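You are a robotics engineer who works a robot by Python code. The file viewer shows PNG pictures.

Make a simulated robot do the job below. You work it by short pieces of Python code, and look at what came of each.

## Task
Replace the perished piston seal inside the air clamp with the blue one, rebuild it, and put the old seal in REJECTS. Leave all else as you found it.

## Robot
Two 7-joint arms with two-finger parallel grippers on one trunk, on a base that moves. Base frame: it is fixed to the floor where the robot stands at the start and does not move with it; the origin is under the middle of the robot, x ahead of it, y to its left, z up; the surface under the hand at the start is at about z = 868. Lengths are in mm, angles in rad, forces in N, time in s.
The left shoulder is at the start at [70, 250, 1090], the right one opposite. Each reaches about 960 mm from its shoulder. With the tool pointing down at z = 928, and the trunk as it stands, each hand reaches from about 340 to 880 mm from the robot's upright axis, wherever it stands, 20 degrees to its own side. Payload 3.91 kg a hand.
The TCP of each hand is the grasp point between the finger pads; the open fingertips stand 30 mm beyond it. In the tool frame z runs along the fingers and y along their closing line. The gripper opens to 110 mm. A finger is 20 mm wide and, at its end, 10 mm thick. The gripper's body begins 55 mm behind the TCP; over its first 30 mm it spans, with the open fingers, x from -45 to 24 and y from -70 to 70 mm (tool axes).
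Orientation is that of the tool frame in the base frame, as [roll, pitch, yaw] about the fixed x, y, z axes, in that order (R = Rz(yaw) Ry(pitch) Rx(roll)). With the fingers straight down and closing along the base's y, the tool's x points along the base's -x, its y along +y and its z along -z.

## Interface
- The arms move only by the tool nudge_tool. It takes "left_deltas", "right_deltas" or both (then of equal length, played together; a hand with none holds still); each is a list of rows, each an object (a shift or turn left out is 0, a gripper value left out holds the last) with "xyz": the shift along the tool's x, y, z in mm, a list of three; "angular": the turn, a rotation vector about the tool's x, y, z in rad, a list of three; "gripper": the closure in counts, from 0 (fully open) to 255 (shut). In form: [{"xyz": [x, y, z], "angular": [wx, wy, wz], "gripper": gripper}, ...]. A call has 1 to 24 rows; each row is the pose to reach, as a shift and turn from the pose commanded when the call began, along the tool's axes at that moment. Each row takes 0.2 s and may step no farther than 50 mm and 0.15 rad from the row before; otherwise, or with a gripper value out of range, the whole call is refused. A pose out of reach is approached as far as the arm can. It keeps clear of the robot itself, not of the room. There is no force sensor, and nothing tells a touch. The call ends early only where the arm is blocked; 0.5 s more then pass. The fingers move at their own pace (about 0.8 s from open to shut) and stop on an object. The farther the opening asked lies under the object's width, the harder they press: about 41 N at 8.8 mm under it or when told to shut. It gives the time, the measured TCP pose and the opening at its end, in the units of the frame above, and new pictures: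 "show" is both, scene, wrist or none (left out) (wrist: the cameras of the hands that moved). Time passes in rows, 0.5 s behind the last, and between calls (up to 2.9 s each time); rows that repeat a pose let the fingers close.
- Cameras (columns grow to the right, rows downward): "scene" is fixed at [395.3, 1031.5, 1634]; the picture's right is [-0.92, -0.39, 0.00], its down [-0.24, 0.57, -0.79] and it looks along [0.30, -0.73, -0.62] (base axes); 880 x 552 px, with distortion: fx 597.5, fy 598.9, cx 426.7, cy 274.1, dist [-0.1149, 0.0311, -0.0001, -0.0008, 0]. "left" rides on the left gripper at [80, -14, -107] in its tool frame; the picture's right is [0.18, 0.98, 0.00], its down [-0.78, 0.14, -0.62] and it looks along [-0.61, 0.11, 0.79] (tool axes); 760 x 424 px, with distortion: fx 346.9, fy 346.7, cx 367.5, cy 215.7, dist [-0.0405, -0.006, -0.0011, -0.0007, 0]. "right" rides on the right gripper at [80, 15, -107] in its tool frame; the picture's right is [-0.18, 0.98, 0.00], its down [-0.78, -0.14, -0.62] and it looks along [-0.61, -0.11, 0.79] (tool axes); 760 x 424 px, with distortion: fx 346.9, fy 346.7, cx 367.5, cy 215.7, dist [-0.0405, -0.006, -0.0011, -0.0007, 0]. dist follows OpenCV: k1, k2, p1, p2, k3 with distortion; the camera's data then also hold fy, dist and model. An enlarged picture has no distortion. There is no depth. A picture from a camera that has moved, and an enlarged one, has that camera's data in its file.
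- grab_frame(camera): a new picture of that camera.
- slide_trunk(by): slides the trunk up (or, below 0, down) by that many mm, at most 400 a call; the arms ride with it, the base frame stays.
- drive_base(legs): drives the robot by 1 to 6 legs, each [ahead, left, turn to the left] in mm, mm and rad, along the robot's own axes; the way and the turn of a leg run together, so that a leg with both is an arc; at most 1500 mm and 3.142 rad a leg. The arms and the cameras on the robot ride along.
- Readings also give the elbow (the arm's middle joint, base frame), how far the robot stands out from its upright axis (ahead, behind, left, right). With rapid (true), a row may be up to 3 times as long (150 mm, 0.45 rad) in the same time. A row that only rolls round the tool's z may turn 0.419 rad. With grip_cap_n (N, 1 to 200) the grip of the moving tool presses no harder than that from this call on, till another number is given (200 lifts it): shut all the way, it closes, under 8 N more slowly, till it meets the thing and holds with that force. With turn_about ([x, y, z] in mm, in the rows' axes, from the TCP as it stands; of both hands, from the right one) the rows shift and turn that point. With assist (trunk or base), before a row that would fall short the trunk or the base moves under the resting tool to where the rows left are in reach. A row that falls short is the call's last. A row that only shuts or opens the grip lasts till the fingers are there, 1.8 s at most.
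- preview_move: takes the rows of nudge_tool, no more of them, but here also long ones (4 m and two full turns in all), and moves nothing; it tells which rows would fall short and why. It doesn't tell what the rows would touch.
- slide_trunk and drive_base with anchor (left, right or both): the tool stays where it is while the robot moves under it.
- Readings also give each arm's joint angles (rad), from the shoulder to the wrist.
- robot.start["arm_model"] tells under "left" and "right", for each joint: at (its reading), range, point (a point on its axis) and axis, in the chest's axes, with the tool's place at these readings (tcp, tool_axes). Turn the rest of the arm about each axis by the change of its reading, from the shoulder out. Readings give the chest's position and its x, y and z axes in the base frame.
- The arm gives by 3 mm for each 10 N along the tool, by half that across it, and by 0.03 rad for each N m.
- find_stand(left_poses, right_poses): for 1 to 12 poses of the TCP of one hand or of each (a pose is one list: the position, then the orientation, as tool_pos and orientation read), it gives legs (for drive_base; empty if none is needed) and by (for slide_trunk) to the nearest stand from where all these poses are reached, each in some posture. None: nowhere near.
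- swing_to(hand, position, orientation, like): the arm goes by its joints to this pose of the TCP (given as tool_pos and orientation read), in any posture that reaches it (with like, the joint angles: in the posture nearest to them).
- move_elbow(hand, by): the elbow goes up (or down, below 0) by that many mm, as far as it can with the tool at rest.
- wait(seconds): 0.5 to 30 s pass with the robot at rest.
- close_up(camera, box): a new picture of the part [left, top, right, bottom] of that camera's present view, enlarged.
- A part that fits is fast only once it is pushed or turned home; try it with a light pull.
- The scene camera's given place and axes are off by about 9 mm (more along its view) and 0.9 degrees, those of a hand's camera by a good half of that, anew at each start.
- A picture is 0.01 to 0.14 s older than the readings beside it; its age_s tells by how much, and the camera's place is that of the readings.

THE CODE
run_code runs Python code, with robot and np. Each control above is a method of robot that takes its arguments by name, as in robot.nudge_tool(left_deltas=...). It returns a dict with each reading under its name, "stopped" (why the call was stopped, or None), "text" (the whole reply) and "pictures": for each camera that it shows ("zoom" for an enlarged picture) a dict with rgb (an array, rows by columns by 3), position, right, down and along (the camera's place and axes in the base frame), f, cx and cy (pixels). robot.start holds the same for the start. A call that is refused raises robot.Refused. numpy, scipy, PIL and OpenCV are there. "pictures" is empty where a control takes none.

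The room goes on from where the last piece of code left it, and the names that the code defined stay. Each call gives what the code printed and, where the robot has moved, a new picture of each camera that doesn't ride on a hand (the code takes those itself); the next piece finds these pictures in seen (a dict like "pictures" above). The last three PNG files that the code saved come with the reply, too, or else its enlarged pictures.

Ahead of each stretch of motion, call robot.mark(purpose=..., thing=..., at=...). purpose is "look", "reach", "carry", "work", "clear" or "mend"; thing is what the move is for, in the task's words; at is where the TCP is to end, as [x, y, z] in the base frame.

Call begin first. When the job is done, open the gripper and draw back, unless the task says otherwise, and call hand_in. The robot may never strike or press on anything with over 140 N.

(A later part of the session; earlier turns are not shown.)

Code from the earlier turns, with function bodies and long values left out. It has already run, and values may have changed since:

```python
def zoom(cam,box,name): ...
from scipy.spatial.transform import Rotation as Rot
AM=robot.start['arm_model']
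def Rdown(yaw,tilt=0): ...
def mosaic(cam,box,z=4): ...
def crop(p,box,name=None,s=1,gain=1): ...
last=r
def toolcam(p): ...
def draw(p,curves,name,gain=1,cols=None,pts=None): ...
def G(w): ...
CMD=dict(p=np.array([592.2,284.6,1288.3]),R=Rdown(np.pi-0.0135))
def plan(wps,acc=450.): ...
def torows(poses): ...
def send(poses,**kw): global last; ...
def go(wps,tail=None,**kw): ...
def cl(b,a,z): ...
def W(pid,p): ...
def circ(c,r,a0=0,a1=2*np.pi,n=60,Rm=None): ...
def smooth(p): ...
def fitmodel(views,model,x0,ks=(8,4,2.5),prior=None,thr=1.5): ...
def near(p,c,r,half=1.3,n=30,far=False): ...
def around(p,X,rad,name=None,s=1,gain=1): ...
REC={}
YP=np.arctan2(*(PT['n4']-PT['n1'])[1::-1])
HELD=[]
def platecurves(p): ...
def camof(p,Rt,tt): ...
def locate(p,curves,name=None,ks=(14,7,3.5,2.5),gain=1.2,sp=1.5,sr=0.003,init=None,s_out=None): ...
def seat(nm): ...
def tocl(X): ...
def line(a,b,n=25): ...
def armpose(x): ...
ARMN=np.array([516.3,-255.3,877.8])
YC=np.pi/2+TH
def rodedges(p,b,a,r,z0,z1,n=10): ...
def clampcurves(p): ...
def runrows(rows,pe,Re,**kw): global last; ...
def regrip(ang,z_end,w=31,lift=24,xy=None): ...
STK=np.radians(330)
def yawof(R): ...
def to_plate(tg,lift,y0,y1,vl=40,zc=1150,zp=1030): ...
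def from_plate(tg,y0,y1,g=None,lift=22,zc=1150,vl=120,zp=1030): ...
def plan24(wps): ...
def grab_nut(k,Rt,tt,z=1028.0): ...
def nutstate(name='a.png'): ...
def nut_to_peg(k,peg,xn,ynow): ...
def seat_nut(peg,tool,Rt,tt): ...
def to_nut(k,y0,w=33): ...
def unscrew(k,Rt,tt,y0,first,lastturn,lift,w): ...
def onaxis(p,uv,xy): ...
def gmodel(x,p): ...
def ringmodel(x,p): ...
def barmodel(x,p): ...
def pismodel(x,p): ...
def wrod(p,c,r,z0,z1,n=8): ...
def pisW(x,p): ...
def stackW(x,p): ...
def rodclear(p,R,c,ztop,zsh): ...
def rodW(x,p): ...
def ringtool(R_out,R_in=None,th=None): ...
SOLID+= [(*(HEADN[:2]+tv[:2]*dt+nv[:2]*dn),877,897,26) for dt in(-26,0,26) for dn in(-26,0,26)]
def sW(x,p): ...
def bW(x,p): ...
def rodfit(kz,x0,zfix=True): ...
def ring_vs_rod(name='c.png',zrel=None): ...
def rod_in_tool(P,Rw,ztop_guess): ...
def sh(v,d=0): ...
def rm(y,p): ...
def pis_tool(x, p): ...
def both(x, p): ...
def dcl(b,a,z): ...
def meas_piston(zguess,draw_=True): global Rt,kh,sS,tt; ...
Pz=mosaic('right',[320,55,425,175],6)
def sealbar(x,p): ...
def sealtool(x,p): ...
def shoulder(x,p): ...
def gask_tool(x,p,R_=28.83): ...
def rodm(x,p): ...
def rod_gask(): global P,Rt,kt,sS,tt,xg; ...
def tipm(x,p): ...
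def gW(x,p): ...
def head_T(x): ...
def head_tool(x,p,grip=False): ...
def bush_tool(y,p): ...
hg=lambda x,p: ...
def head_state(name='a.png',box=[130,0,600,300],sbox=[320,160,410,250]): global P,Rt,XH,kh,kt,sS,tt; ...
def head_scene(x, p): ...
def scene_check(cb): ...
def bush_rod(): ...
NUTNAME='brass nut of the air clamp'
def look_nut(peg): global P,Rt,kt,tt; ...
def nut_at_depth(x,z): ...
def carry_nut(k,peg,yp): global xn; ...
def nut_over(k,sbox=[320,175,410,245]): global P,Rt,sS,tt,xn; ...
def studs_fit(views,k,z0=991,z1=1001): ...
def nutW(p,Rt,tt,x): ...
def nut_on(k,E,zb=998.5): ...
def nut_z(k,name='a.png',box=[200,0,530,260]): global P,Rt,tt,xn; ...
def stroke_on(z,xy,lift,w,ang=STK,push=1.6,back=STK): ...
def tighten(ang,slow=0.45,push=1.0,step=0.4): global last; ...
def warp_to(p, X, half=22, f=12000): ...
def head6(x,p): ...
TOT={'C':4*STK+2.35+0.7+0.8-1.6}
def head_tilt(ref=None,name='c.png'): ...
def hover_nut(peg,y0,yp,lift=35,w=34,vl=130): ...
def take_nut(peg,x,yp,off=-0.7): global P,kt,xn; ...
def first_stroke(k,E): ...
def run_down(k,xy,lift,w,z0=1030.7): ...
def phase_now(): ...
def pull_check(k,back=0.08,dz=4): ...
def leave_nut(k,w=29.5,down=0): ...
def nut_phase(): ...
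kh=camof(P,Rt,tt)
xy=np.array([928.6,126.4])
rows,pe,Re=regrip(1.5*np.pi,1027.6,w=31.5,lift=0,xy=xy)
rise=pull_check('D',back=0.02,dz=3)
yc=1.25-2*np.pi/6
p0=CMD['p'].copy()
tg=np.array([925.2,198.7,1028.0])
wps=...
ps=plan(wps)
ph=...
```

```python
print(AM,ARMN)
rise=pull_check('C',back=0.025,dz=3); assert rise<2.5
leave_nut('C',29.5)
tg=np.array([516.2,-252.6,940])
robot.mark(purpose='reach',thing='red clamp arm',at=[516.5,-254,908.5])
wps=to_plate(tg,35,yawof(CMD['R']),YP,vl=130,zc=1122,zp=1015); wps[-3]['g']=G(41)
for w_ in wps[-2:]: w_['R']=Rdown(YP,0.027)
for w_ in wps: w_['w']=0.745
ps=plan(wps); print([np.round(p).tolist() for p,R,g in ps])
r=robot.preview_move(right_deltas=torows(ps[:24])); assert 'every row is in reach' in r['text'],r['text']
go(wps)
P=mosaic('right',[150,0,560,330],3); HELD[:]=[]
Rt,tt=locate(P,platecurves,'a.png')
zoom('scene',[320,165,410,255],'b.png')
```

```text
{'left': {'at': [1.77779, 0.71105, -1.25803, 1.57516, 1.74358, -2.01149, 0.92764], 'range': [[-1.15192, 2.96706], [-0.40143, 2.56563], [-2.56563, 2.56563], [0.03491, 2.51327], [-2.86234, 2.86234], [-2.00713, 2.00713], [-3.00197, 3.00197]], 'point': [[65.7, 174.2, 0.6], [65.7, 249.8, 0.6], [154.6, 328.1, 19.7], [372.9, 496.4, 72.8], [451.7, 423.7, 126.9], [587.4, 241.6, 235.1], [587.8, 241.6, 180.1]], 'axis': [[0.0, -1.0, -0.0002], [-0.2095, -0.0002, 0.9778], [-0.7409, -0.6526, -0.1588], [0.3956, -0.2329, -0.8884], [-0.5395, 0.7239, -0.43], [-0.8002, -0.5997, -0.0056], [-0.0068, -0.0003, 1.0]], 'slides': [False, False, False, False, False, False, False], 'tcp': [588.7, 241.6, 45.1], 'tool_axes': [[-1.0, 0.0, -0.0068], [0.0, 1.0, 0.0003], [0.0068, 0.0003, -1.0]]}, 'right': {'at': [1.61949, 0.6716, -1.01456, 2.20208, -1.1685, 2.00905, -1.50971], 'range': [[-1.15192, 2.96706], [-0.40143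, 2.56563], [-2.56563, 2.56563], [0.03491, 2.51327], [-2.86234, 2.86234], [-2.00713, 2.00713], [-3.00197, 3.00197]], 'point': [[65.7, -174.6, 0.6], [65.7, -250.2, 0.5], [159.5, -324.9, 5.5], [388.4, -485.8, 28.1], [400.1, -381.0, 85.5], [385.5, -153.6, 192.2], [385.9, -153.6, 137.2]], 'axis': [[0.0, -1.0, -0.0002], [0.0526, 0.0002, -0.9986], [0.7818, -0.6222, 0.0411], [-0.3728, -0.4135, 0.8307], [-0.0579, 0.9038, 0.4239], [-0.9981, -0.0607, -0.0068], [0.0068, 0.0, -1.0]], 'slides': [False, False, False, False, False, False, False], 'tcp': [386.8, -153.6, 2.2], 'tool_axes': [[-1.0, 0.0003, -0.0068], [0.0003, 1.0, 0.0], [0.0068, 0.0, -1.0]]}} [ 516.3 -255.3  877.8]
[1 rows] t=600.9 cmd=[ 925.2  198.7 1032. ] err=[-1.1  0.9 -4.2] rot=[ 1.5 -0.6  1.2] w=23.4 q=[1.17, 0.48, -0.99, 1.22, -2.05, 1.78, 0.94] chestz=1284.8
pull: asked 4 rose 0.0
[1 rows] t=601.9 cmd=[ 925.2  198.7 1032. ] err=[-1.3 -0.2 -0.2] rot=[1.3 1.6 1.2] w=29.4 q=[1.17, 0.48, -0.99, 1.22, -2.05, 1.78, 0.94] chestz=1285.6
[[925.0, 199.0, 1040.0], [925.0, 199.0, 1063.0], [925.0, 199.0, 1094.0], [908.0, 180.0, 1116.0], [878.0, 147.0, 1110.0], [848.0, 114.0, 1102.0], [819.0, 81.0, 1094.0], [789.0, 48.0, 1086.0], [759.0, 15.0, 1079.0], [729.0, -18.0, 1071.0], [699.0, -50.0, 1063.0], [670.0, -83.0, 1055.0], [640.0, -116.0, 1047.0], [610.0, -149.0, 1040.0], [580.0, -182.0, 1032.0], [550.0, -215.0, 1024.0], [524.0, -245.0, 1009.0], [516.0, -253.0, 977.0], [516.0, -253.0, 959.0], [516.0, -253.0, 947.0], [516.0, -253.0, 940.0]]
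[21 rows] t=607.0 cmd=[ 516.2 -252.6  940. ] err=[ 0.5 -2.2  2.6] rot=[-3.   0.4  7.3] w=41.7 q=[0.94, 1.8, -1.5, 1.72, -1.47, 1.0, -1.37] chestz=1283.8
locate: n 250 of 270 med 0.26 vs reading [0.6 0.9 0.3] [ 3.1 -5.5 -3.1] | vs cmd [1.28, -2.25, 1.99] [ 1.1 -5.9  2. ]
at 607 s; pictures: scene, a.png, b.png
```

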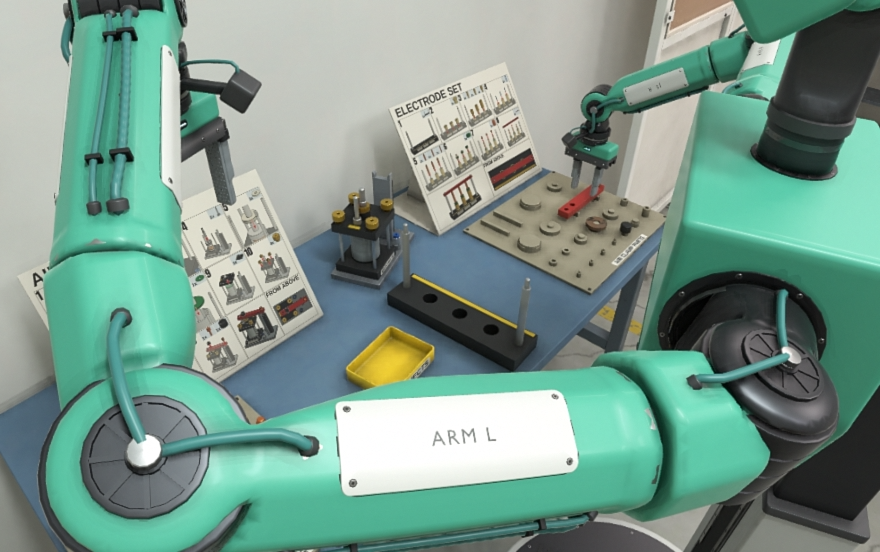

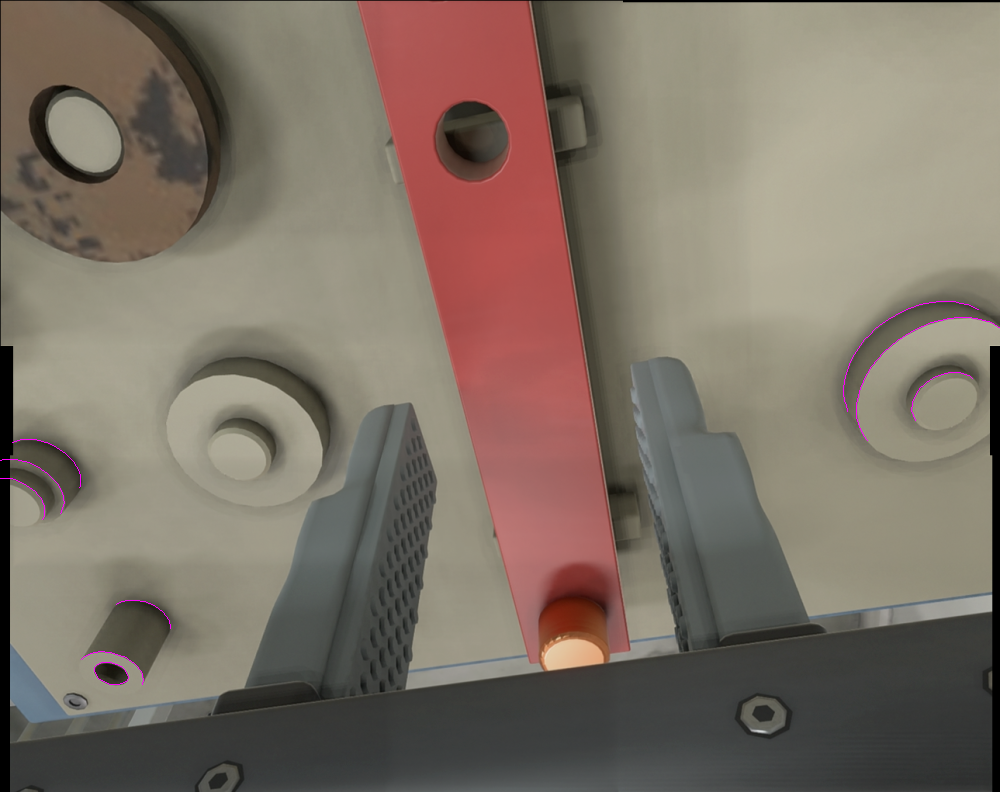

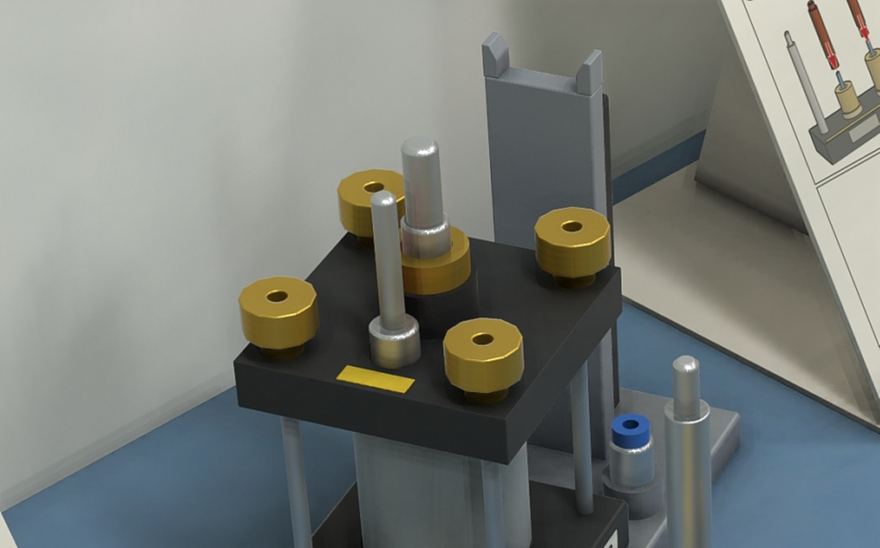

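```python
def arm_T(x): return Rot.from_rotvec([0,x[4],x[3]]).as_matrix(),np.array(x[:3])
def arm_tool(x,p,grip=False):
    Rm,c=arm_T(x); T=lambda X:np.array(X)@Rm.T+c; w=13.85
    C=[T(circ((0,0,0),7.2,n=40))]
    for s in(-1,1): C.append(T(line((18,s*w,0),(-36 if grip else -110,s*w,0),40)))
    return C
kt=toolcam(P); smooth(kt)
x,e,n=fitmodel([kt],arm_tool,[52,0,46,0,0],ks=(16,8,4,2.5),prior=[5,5,3,0.05,0.02]); print(np.round(x,3).tolist(),e,n,tt+Rt@x[:3])
Rm,c=arm_T(x); mid=c+Rm@np.array([-51.5,0,0]); print('grip point',mid)
draw(crop(kt,[0,0,9999,9999],s=0.8),arm_tool(x,kt),'a.png')
kp=toolcam(REC['arm']['nestpic']); kp.pop('sm',None); smooth(kp)
y,e,n=fitmodel([kp],lambda x,p:arm_tool(x,p,True),[51.5,0,12.7,0,0],ks=(16,8,4,2.5),prior=[5,5,3,0.05,0.02]); print('as laid down',np.round(y,3).tolist(),e,n)
sP=W('S',zoom('scene',[545,165,625,225],'b.png'))
```

```text
[50.999, -0.419, 45.001, 0.008, -0.046] 0.06315254622894982 107 [ 534.5 -205.4  898.5]
grip point [-0.4 -0.8 42.6]
as laid down [51.354, 0.17, 9.01, 0.004, 0.005] 0.01948498115450189 107
at 607 s; pictures: a.png, b.png
```

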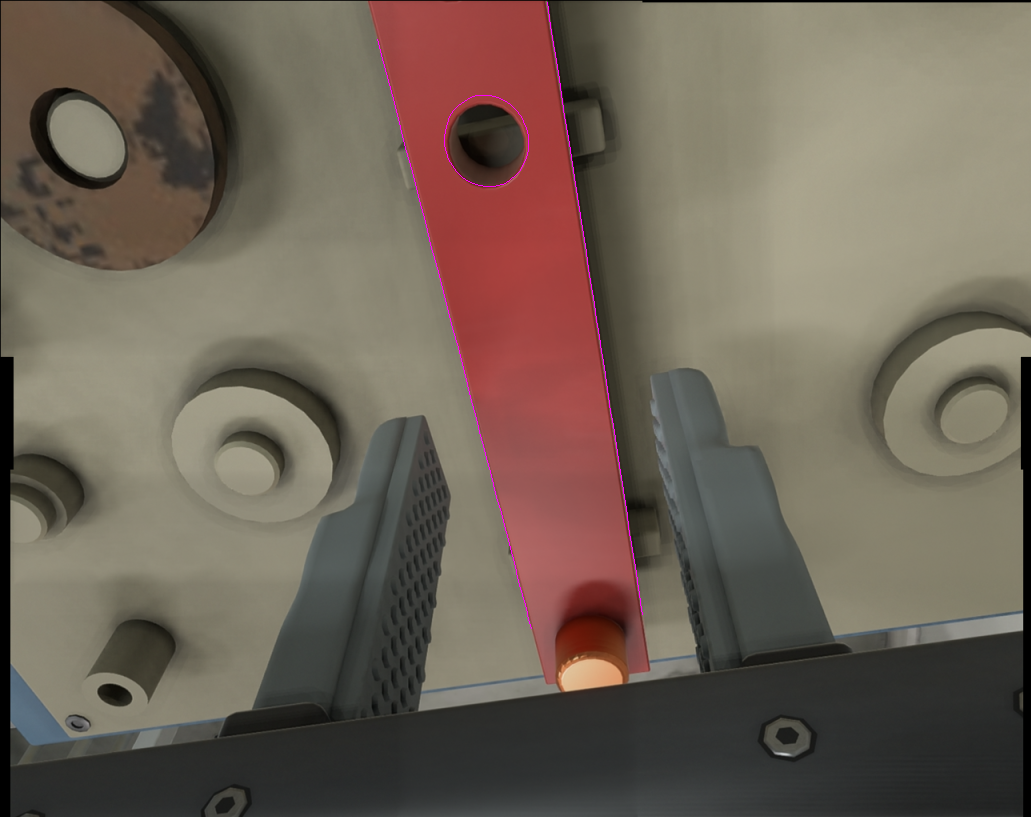

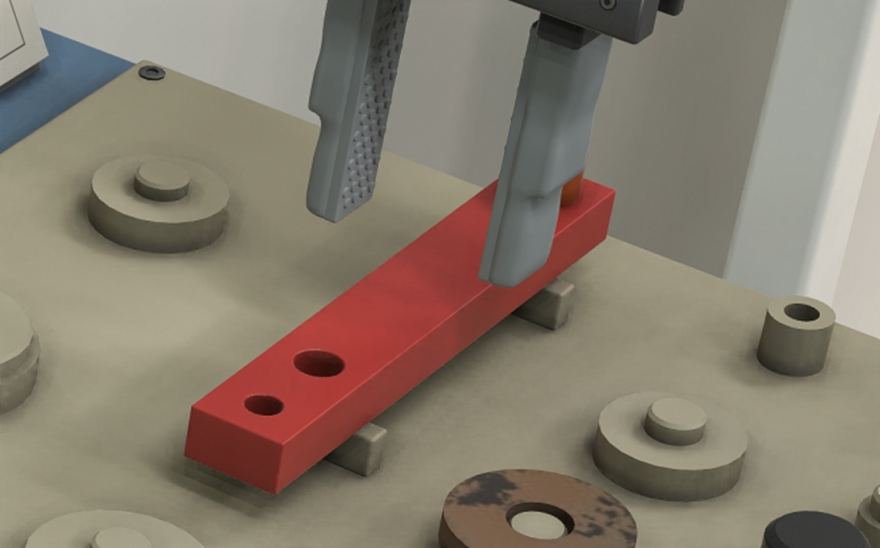

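```python
tg=CMD['p']+(np.array([516.9,-254.2,908.2])-tt)+[0,-0.3,0]
RA=Rdown(YP-0.004,-0.027)
go([dict(p=tg+[0,0,16],R=RA,v=70,r=5),dict(p=tg,v=45)],tail=255)
assert 26<last['right_width']<29
P=mosaic('right',[250,0,500,300],3); kt=toolcam(P); smooth(kt)
ag=lambda x,p:arm_tool(x,p,True)
XA,e,n=fitmodel([kt],ag,[51.5,0,10,0,0],ks=(16,8,4,2.5),prior=[5,5,3,0.05,0.02]); print(np.round(XA,3).tolist(),e,n)
draw(kt,ag(XA,kt),'a.png')
```

```text
[5 rows] t=608.7 cmd=[ 515.6 -252.2  906.2] err=[ 1.3 -2.5  1.2] rot=[-5.2  0.2  0.3] w=27.4 q=[0.89, 1.75, -1.53, 1.7, -1.57, 0.94, -1.29] chestz=1283.9
[50.542, 0.403, 8.105, -0.0, 0.013] 0.03480870594312607 106
at 609 s; pictures: scene, a.png
```

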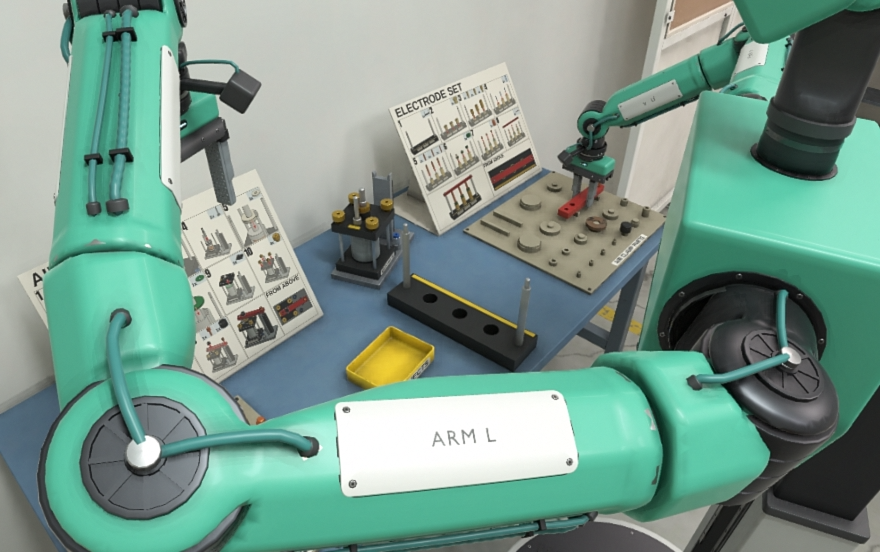

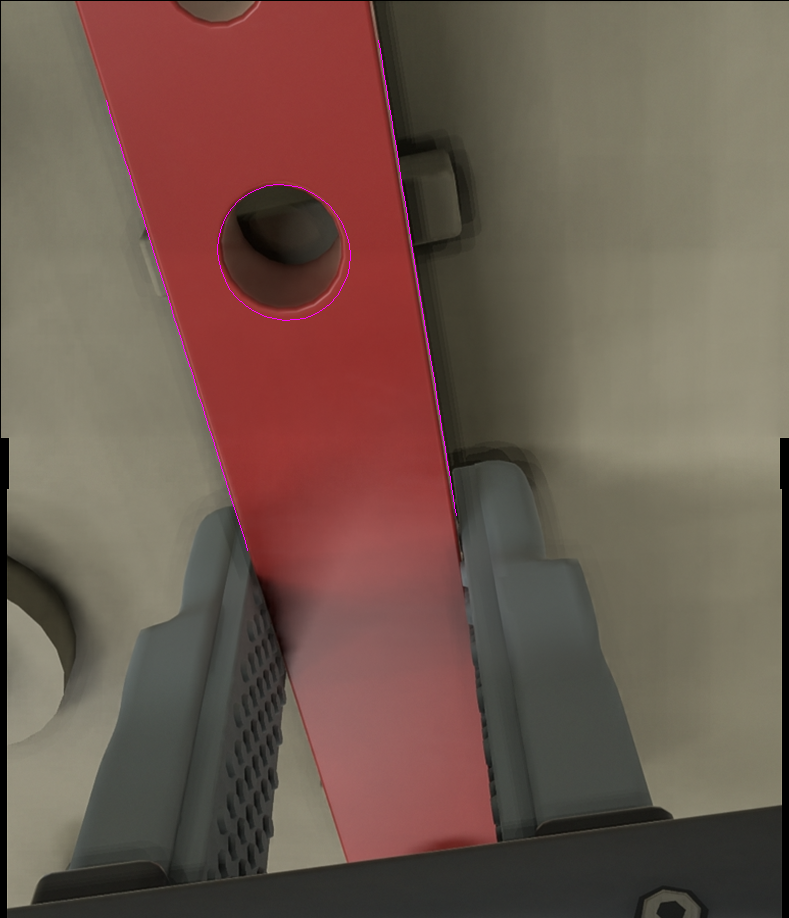

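```python
tg=cl(0,-50.2,1087)+[0,-0.7,0]
robot.mark(purpose='carry',thing='red clamp arm',at=cl(0,-50.2,1053).tolist())
wps=from_plate(tg,YP,YC,lift=16,zc=1140,vl=50,zp=1040)
ps=plan(wps); print([np.round(p).tolist() for p,R,g in ps])
r=robot.preview_move(right_deltas=torows(ps[:24])); assert 'every row is in reach' in r['text'],r['text']
go(wps); SOLID[:]=[s for s in SOLID if abs(s[0]-516.3)>0.1]
HELD[:]=[('box',(-83,-14,10),(90,14,27))]
P=mosaic('right',[200,0,530,260],3); Rt,tt=locate(P,clampcurves,'a.png',gain=1.3)
sS=W('S',zoom('scene',[325,150,415,230],'b.png')); sS['cam']='scene'; smooth(sS)
```

```text
[[516.0, -252.0, 913.0], [516.0, -252.0, 923.0], [516.0, -252.0, 943.0], [516.0, -252.0, 979.0], [524.0, -245.0, 1023.0], [550.0, -219.0, 1049.0], [582.0, -188.0, 1059.0], [615.0, -157.0, 1068.0], [647.0, -126.0, 1077.0], [679.0, -95.0, 1086.0], [712.0, -64.0, 1096.0], [744.0, -33.0, 1105.0], [777.0, -2.0, 1114.0], [809.0, 30.0, 1123.0], [841.0, 61.0, 1132.0], [874.0, 92.0, 1141.0], [894.0, 111.0, 1126.0], [894.0, 111.0, 1106.0], [894.0, 111.0, 1095.0], [894.0, 111.0, 1087.0]]
[20 rows] t=613.8 cmd=[ 893.7  110.9 1087. ] err=[ 0.7 -0.1  0.9] rot=[-1.1  1.5  7.6] w=27.4 q=[1.36, 0.73, -1.22, 1.34, -1.78, 1.74, -1.07] chestz=1282.7
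locate: n 33 of 94 med 0.18 vs reading [0.9 0.3 0.5] [ 1.   0.8 -0.9] | vs cmd [1.3, -0.28, 1.63] [0.2 0.9 4.5]
at 614 s; pictures: scene, a.png, b.png
```

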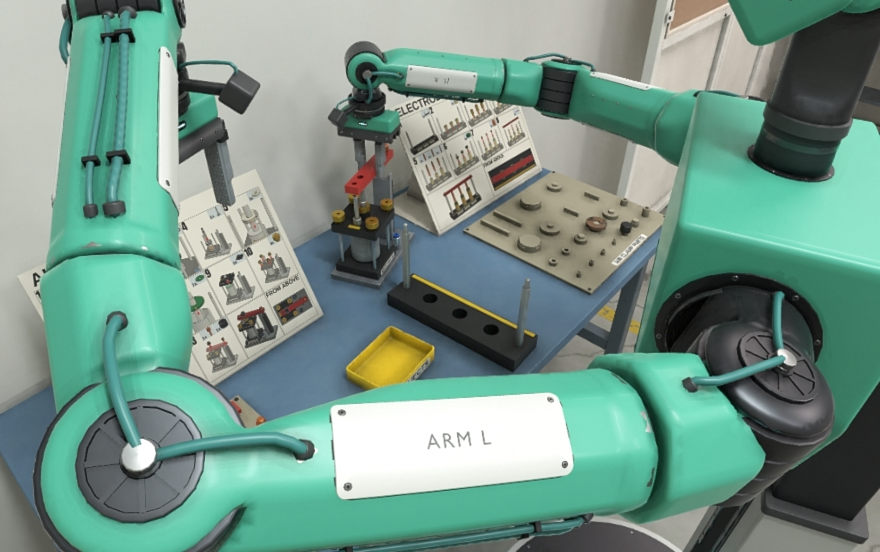

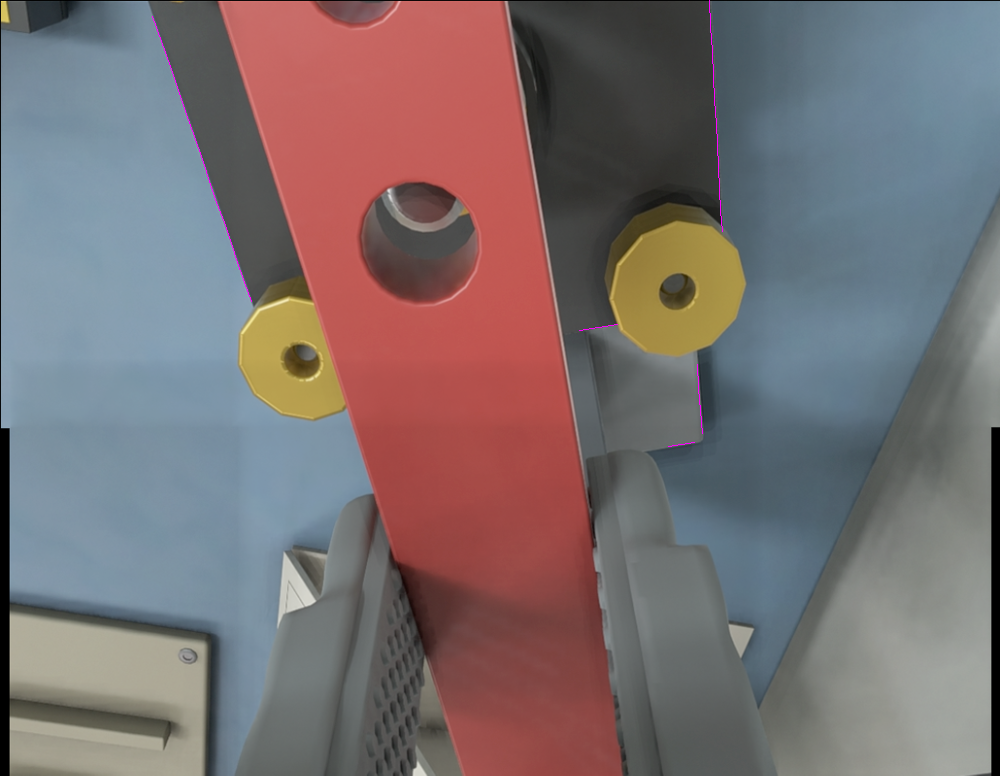

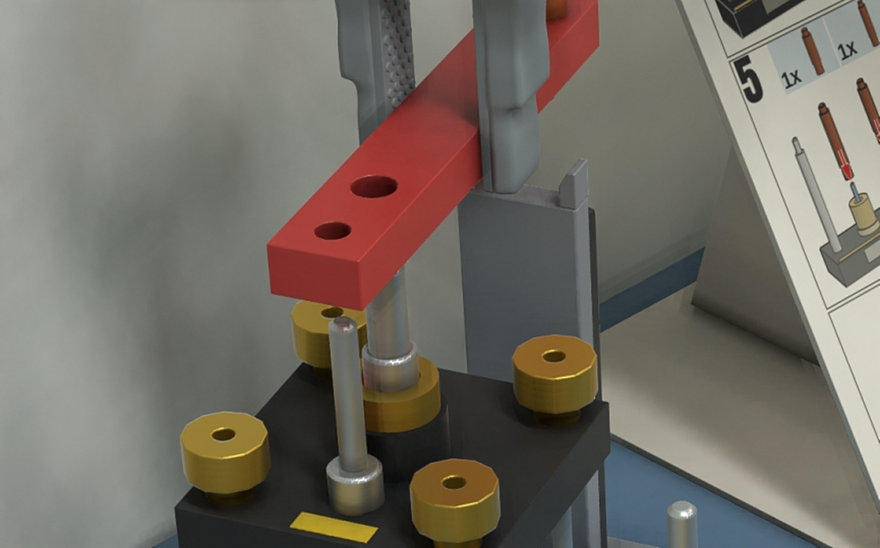

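```python
def arm_both(x,p):
    R,t=armpose(x); f=lambda X:np.array(X,float)@R.T+t; w=14.0;a0=39.5
    if p['cam']=='scene': C=[line((w,a0,-.2),(w,-35,-.2)),line((-w,a0-2,-15),(-w,-30,-15)),line((-w,-75,-15),(-w,-125,-15),14),line((-w+1,a0,-15),(w-1,a0,-15)),line((w,a0,-1),(w,a0,-14),8),line((-w,-132.5,-1),(-w,-132.5,-14),8),circ((0,0,-.3),x[6],n=30),circ((0,x[8],-.3),x[7],n=30)]
    else: C=[line((w,18,-.3),(w,-34,-.3),30),line((-w,18,-.3),(-w,-34,-.3),30),circ((0,0,-.3),x[6],n=40),circ((0,x[8],-.3),x[7],np.pi+0.6,2*np.pi-0.6,16)]
    return [f(X) for X in C]
def arm_state(x0,sbox=[325,150,415,230]):
    global P,Rt,tt,kh,sS,Pz
    P=mosaic('right',[200,0,530,260],3); Rt,tt=locate(P,clampcurves,None)
    kh=camof(P,Rt,tt); kh['cam']='right'; smooth(kh)
    sS=W('S',zoom('scene',sbox,'b.png')); sS['cam']='scene'; smooth(sS)
    x,e,n=fitmodel([kh,sS],arm_both,x0,ks=(10,5,3,2),prior=[3,3,3,0.03,0.03,0.004,0.4,0.4,0.5]); print('arm',np.round(x[:3],2).tolist(),'yaw,pitch,roll mrad',np.round(x[3:6]*1e3,1).tolist(),np.round(x[6:],2).tolist(),round(e,2),n)
    draw(kh,arm_both(x,kh),'a.png',gain=1.2); q=crop(sS,[200,0,700,548],s=1.6); draw(q,arm_both(x,q),'b.png',gain=1.2); return x
X=tocl(tt+Rt@np.array([50.2,0,10.5])); print(X)
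xa=arm_state([X[0],X[1],X[2],0.004,0,0,6.7,4.9,26.3])
def tips(x,p):
    if p['cam']=='scene': return rodedges(p,x[0],x[1],6,1030,1042,8)+rodedges(p,x[0],x[1],8,1019,1025,5)+rodedges(p,x[2],x[3],x[4],1035,1046,8)+[circ(cl(x[2],x[3],1049),2.4,n=16)]
    return [circ(cl(x[0],x[1],1052.3),6,np.pi+0.4,2*np.pi-0.4,20)]
xt,e,n=fitmodel([kh,sS],tips,[0,-0.3,-0.8,26.3,4],ks=(6,3,2),prior=[2,2,2,1,0.3]); print('rod, pin',np.round(xt,2).tolist(),e,n)
q=crop(sS,[280,240,480,440],s=4); draw(q,tips(xt,q),'c.png',gain=1.2)
```

```text
[   1.    -1.  1078.1]
locate: n 34 of 94 med 0.19 vs reading [0.9 0.3 0.5] [ 1.   0.8 -0.9] | vs cmd [1.3, -0.27, 1.64] [0.2 0.9 4.5]
arm [0.85, -0.85, 1077.83] yaw,pitch,roll mrad [4.7, 16.7, 15.6] [6.77, 5.11, 27.09] 0.26 256
rod, pin [-0.21, -0.26, 0.68, 25.7, 4.02] 0.22092888378807224 79
at 614 s; pictures: a.png, b.png, c.png
```

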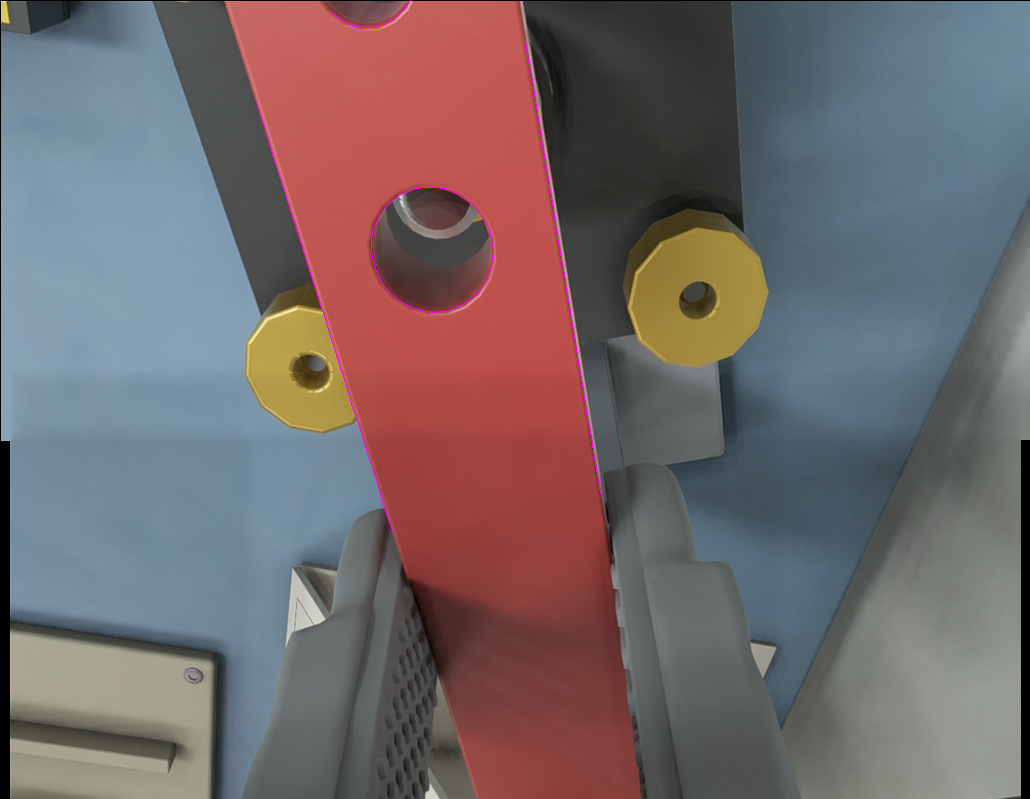

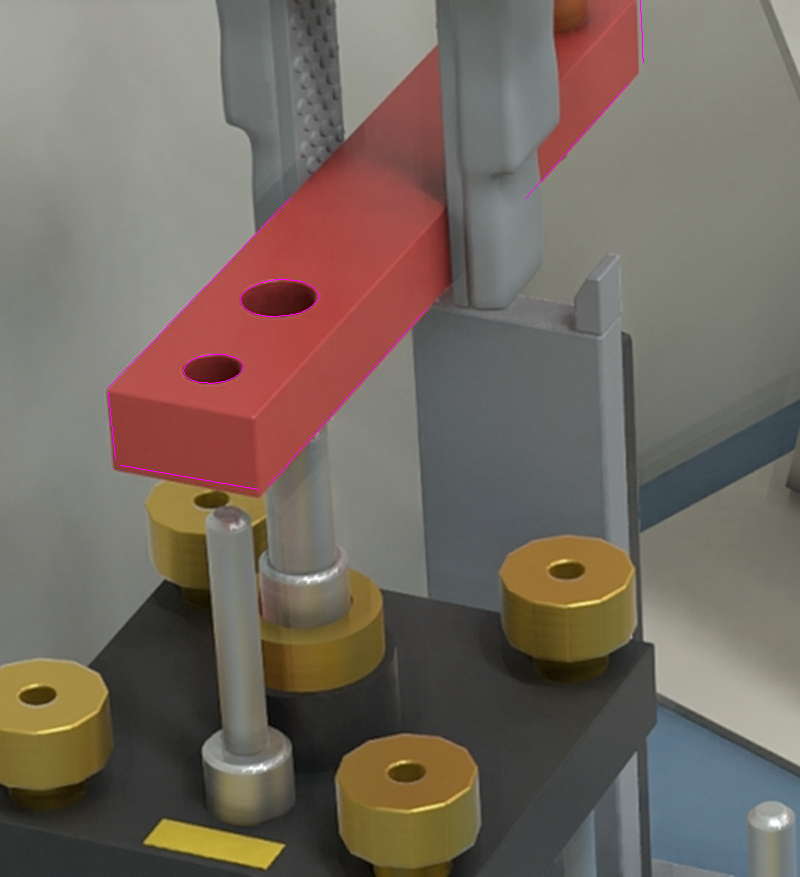

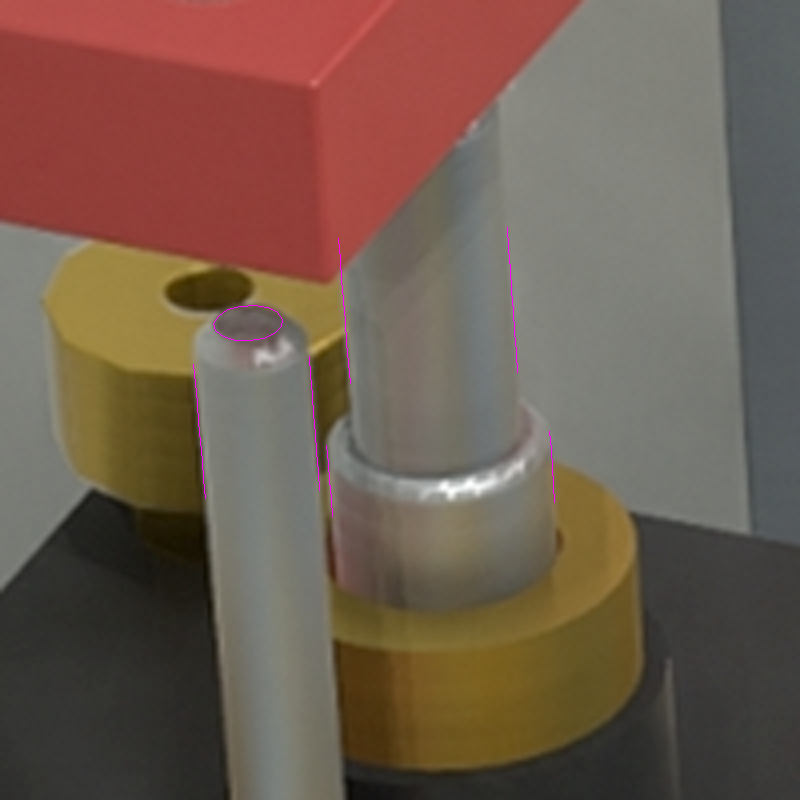

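```python
p0=CMD['p'].copy(); Rn=Rot.from_rotvec(dcl(-0.010,0,-0.003)).as_matrix()@CMD['R']
go([dict(p=p0+dcl(-1.0,0.3,-5),R=Rn,v=25),dict(p=p0+dcl(-1.0,0.3,-10),v=18),dict(p=p0+dcl(-1.0,0.3,-17),v=22)])
xa=arm_state([-0.2,-0.4,xa[2]-17.5,0.002,0.005,0,6.75,5.05,26.8],sbox=[325,155,415,235])
```

```text
[5 rows] t=615.1 cmd=[ 892.7  111.1 1070. ] err=[-0.9 -0.5 -0.1] rot=[-0.   0.6 10.5] w=27.4 q=[1.34, 0.73, -1.23, 1.35, -1.79, 1.71, -1.07] chestz=1282.7
locate: n 35 of 94 med 0.2 vs reading [1.  0.4 1.2] [ 1.3  0.7 -0.8] | vs cmd [0.63, -0.37, 1.39] [ 2.9 -0.7  7.7]
arm [-0.82, -0.71, 1060.31] yaw,pitch,roll mrad [5.7, 11.4, 13.0] [6.74, 5.02, 27.0] 0.23 263
at 615 s; pictures: scene, a.png, b.png
```

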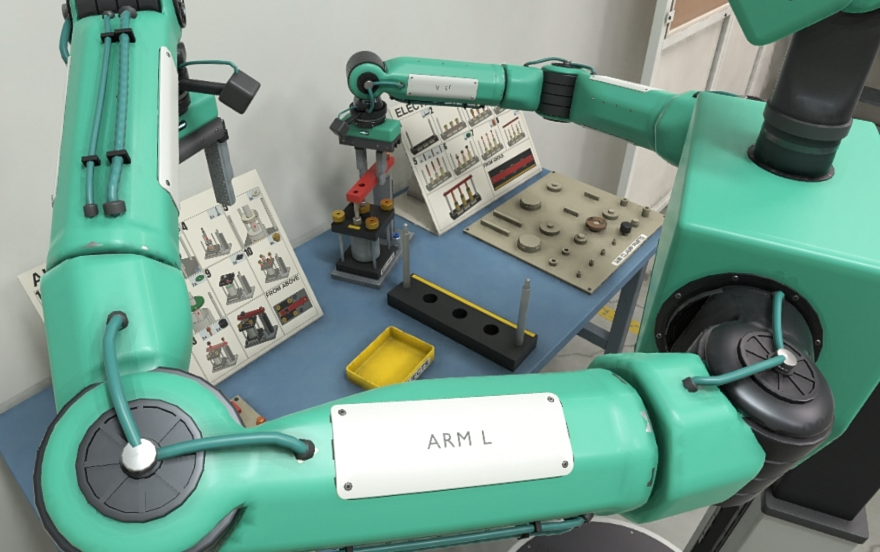

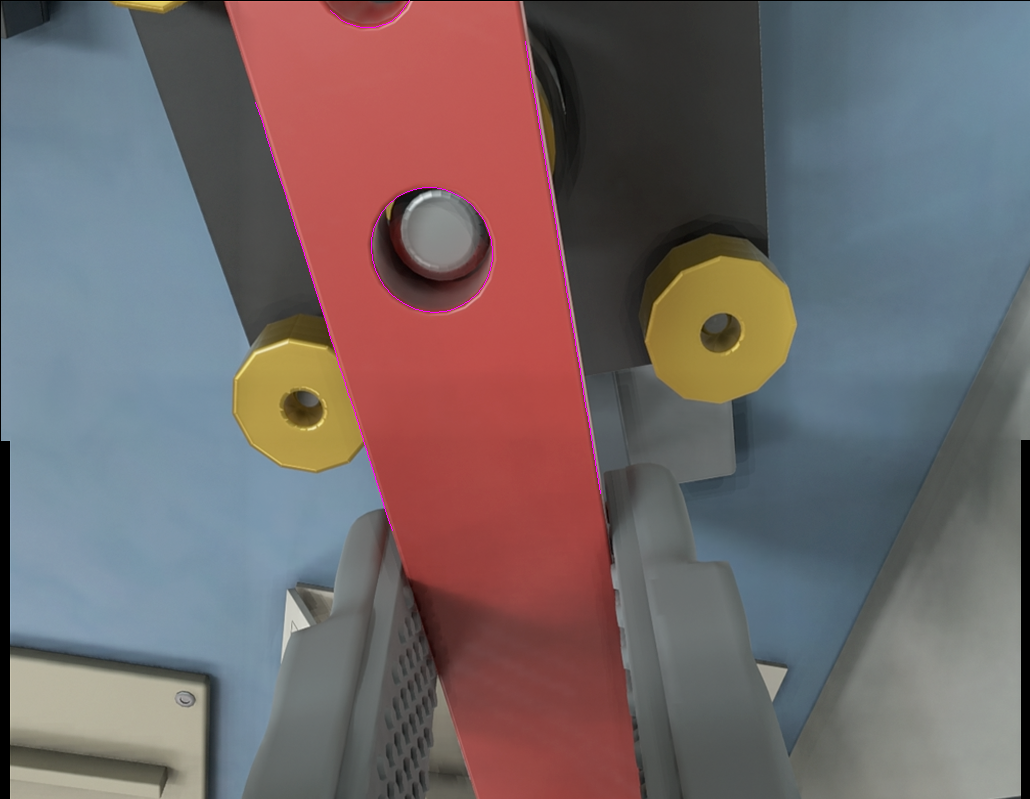

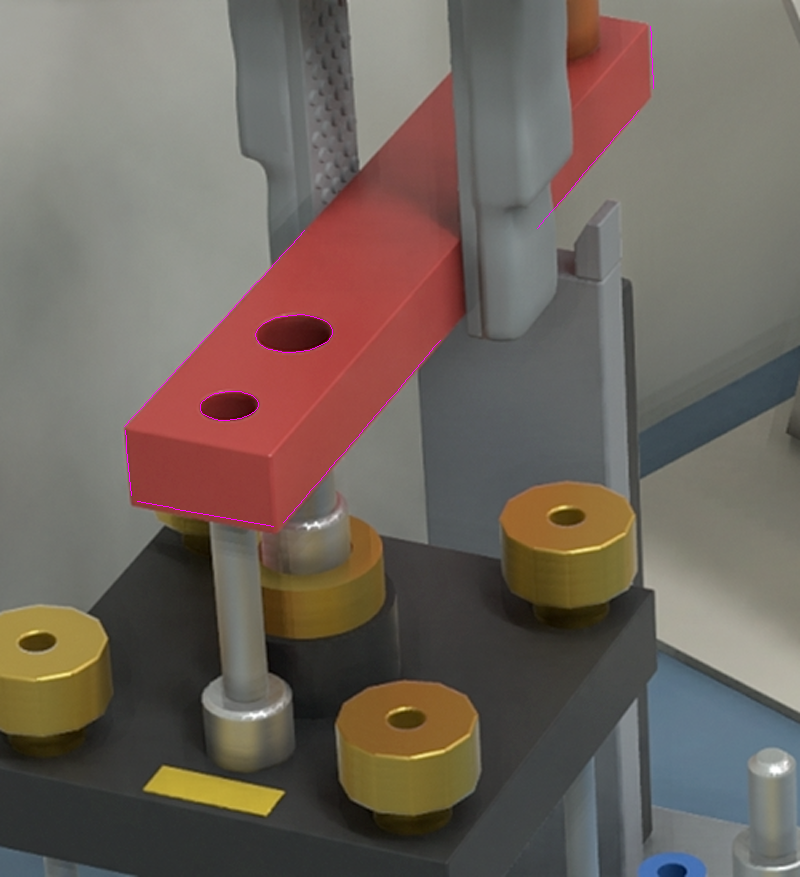

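```python
p0=CMD['p'].copy(); Rn=Rot.from_rotvec(dcl(-0.005,0,-0.003)).as_matrix()@CMD['R']
go([dict(p=p0+dcl(0.3,0.2,-5),R=Rn,v=20),dict(p=p0+dcl(0.3,0.2,-14),v=30),dict(p=p0+dcl(0.3,0.2,-20.3),v=18)])
xa=arm_state([-0.3,-0.4,1041.7,0.002,0.003,0,6.75,5.05,26.8],sbox=[325,160,415,240])
```

```text
[5 rows] t=616.5 cmd=[ 892.9  111.3 1049.7] err=[-1.6 -1.8  1.6] rot=[-2.  -0.6  5.6] w=27.4 q=[1.31, 0.73, -1.24, 1.35, -1.81, 1.68, -1.06] chestz=1283.3
locate: n 35 of 96 med 0.11 vs reading [1.4 0.8 1.5] [ 1.5  0.4 -0.6] | vs cmd [0.56, -0.51, 3.14] [-0.  -2.3  3.2]
arm [-0.18, 0.08, 1041.54] yaw,pitch,roll mrad [-1.8, -2.9, 8.3] [6.4, 4.9, 26.42] 0.32 259
at 616 s; pictures: scene, a.png, b.png
```

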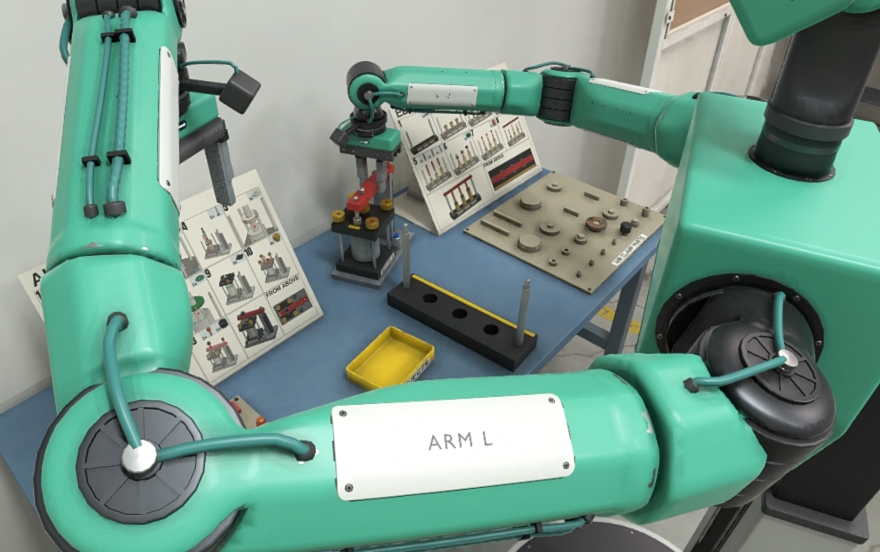

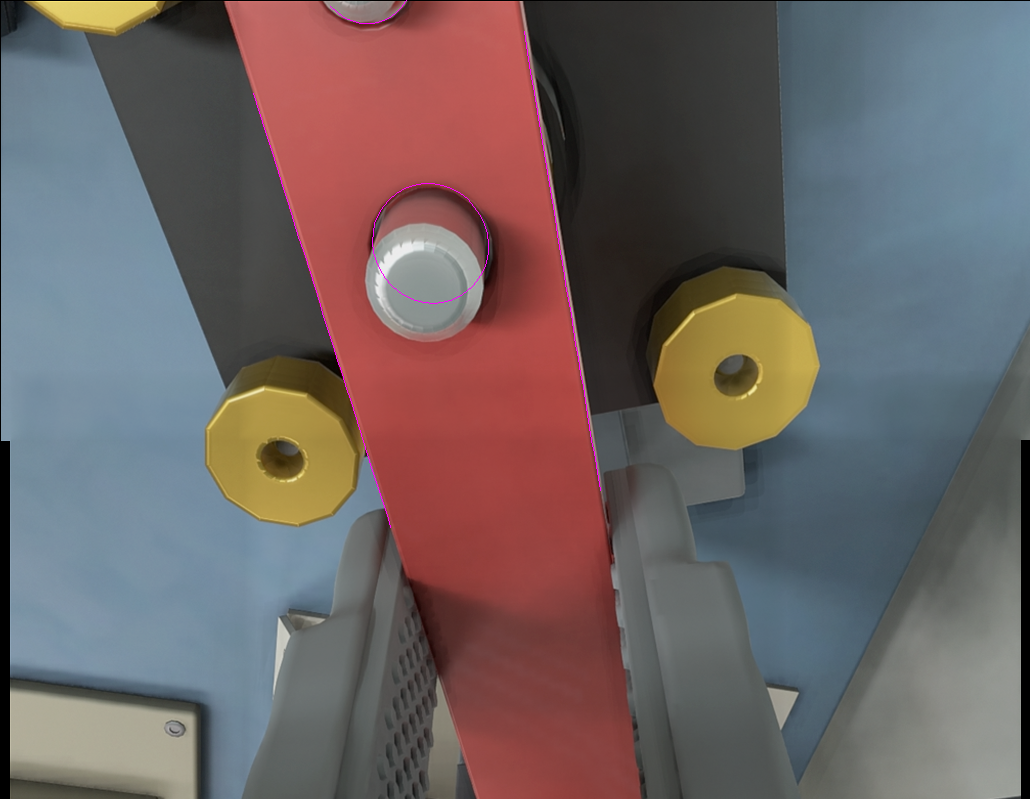

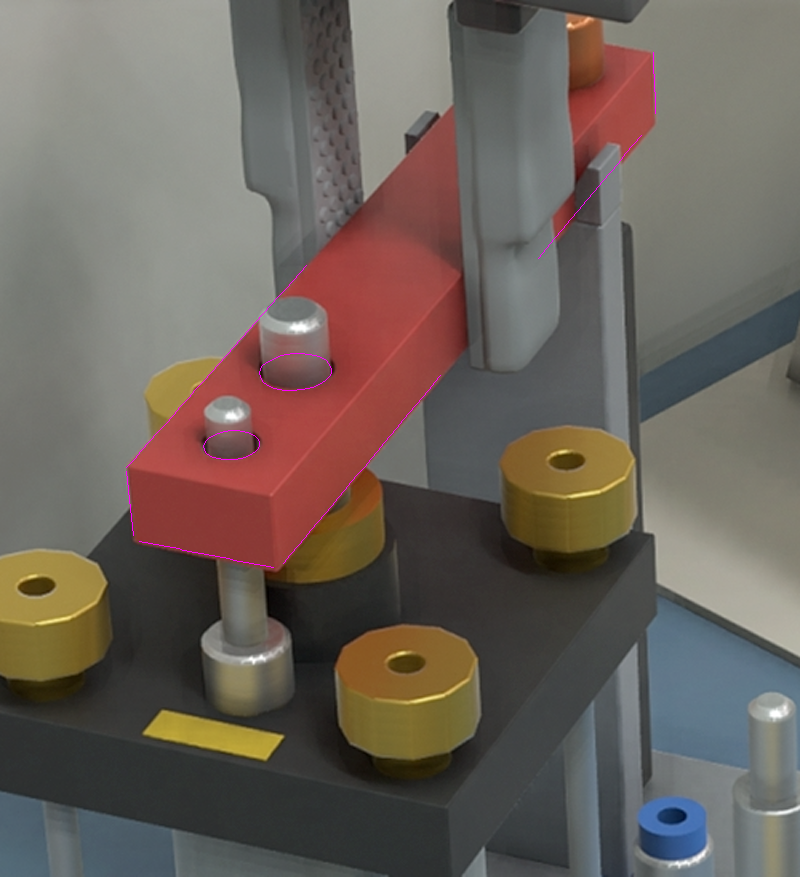

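```python
robot.mark(purpose='clear',thing='red clamp arm',at=(CMD['p']+[0,0,60]).tolist())
send([(CMD['p']+[0,0,2],CMD['R'],G(38))]); HELD[:]=[]
tg=np.r_[seat('knobpeg')[:2],936]+[-1.0,2.3,-1]
robot.mark(purpose='reach',thing='black knob',at=np.r_[seat('knobpeg')[:2],911.4].tolist())
wps=to_plate(tg,35,YC,YP,vl=130,zc=1122,zp=1005); wps[-3]['g']=G(37)
ps=plan(wps); print([np.round(p).tolist() for p,R,g in ps])
r=robot.preview_move(right_deltas=torows(ps[:24])); assert 'every row is in reach' in r['text'],r['text']
go(wps)
P=mosaic('right',[200,0,530,240],3); Rt,tt=locate(P,platecurves,None)
kt=toolcam(P); smooth(kt)
def knob_tool(x,p):
    c=np.array(x[:3]); return [circ(c,x[3],n=50),near(p,c+[0,0,17.85],13,1.0),near(p,c+[0,0,2.7],13,0.9,far=True),near(p,c+[0,0,5.9],13,1.0)]
x0=(np.r_[seat('knobpeg')[:2],895.1]-tt)@Rt; print(x0)
xk,e,n=fitmodel([kt],knob_tool,np.r_[x0,11],ks=(10,5,3),prior=[2,2,0.02,0.5]); print(np.round(xk,2).tolist(),e,n)
q=around(kt,xk[:3],30,s=2); draw(q,knob_tool(xk,q),'a.png',gain=1.8)
zoom('scene',[325,160,415,250],'b.png')
```

```text
[1 rows] t=617.0 cmd=[ 892.9  111.3 1051.7] err=[-1.6 -1.6 -0.9] rot=[-2.1  1.5  3.5] w=38.5 q=[1.31, 0.73, -1.24, 1.35, -1.81, 1.68, -1.06] chestz=1282.4
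[[893.0, 111.0, 1060.0], [893.0, 111.0, 1084.0], [887.0, 108.0, 1114.0], [848.0, 86.0, 1111.0], [809.0, 63.0, 1102.0], [769.0, 41.0, 1093.0], [730.0, 18.0, 1083.0], [690.0, -4.0, 1074.0], [651.0, -27.0, 1065.0], [611.0, -50.0, 1055.0], [572.0, -72.0, 1046.0], [532.0, -95.0, 1037.0], [493.0, -117.0, 1027.0], [453.0, -140.0, 1018.0], [415.0, -162.0, 1005.0], [399.0, -171.0, 975.0], [399.0, -171.0, 955.0], [399.0, -171.0, 943.0], [399.0, -171.0, 935.0]]
[19 rows] t=621.9 cmd=[ 398.7 -171.1  935. ] err=[ 0.9 -3.4 -1. ] rot=[ 1.7 -1.2  4.3] w=37.1 q=[0.98, 2.05, -1.73, 2.1, -1.69, 0.84, -1.18] chestz=1281.7
locate: n 175 of 180 med 0.12 vs reading [0.5 1.2 0.1] [-0.4 -0.3 -4. ] | vs cmd [1.98, -2.58, -0.94] [ 2.1 -4.  -0.3]
[-0.2 -1.1 39. ]
[-0.77, -0.35, 38.95, 10.74] 0.527066552106016 138
at 622 s; pictures: scene, a.png, b.png
```

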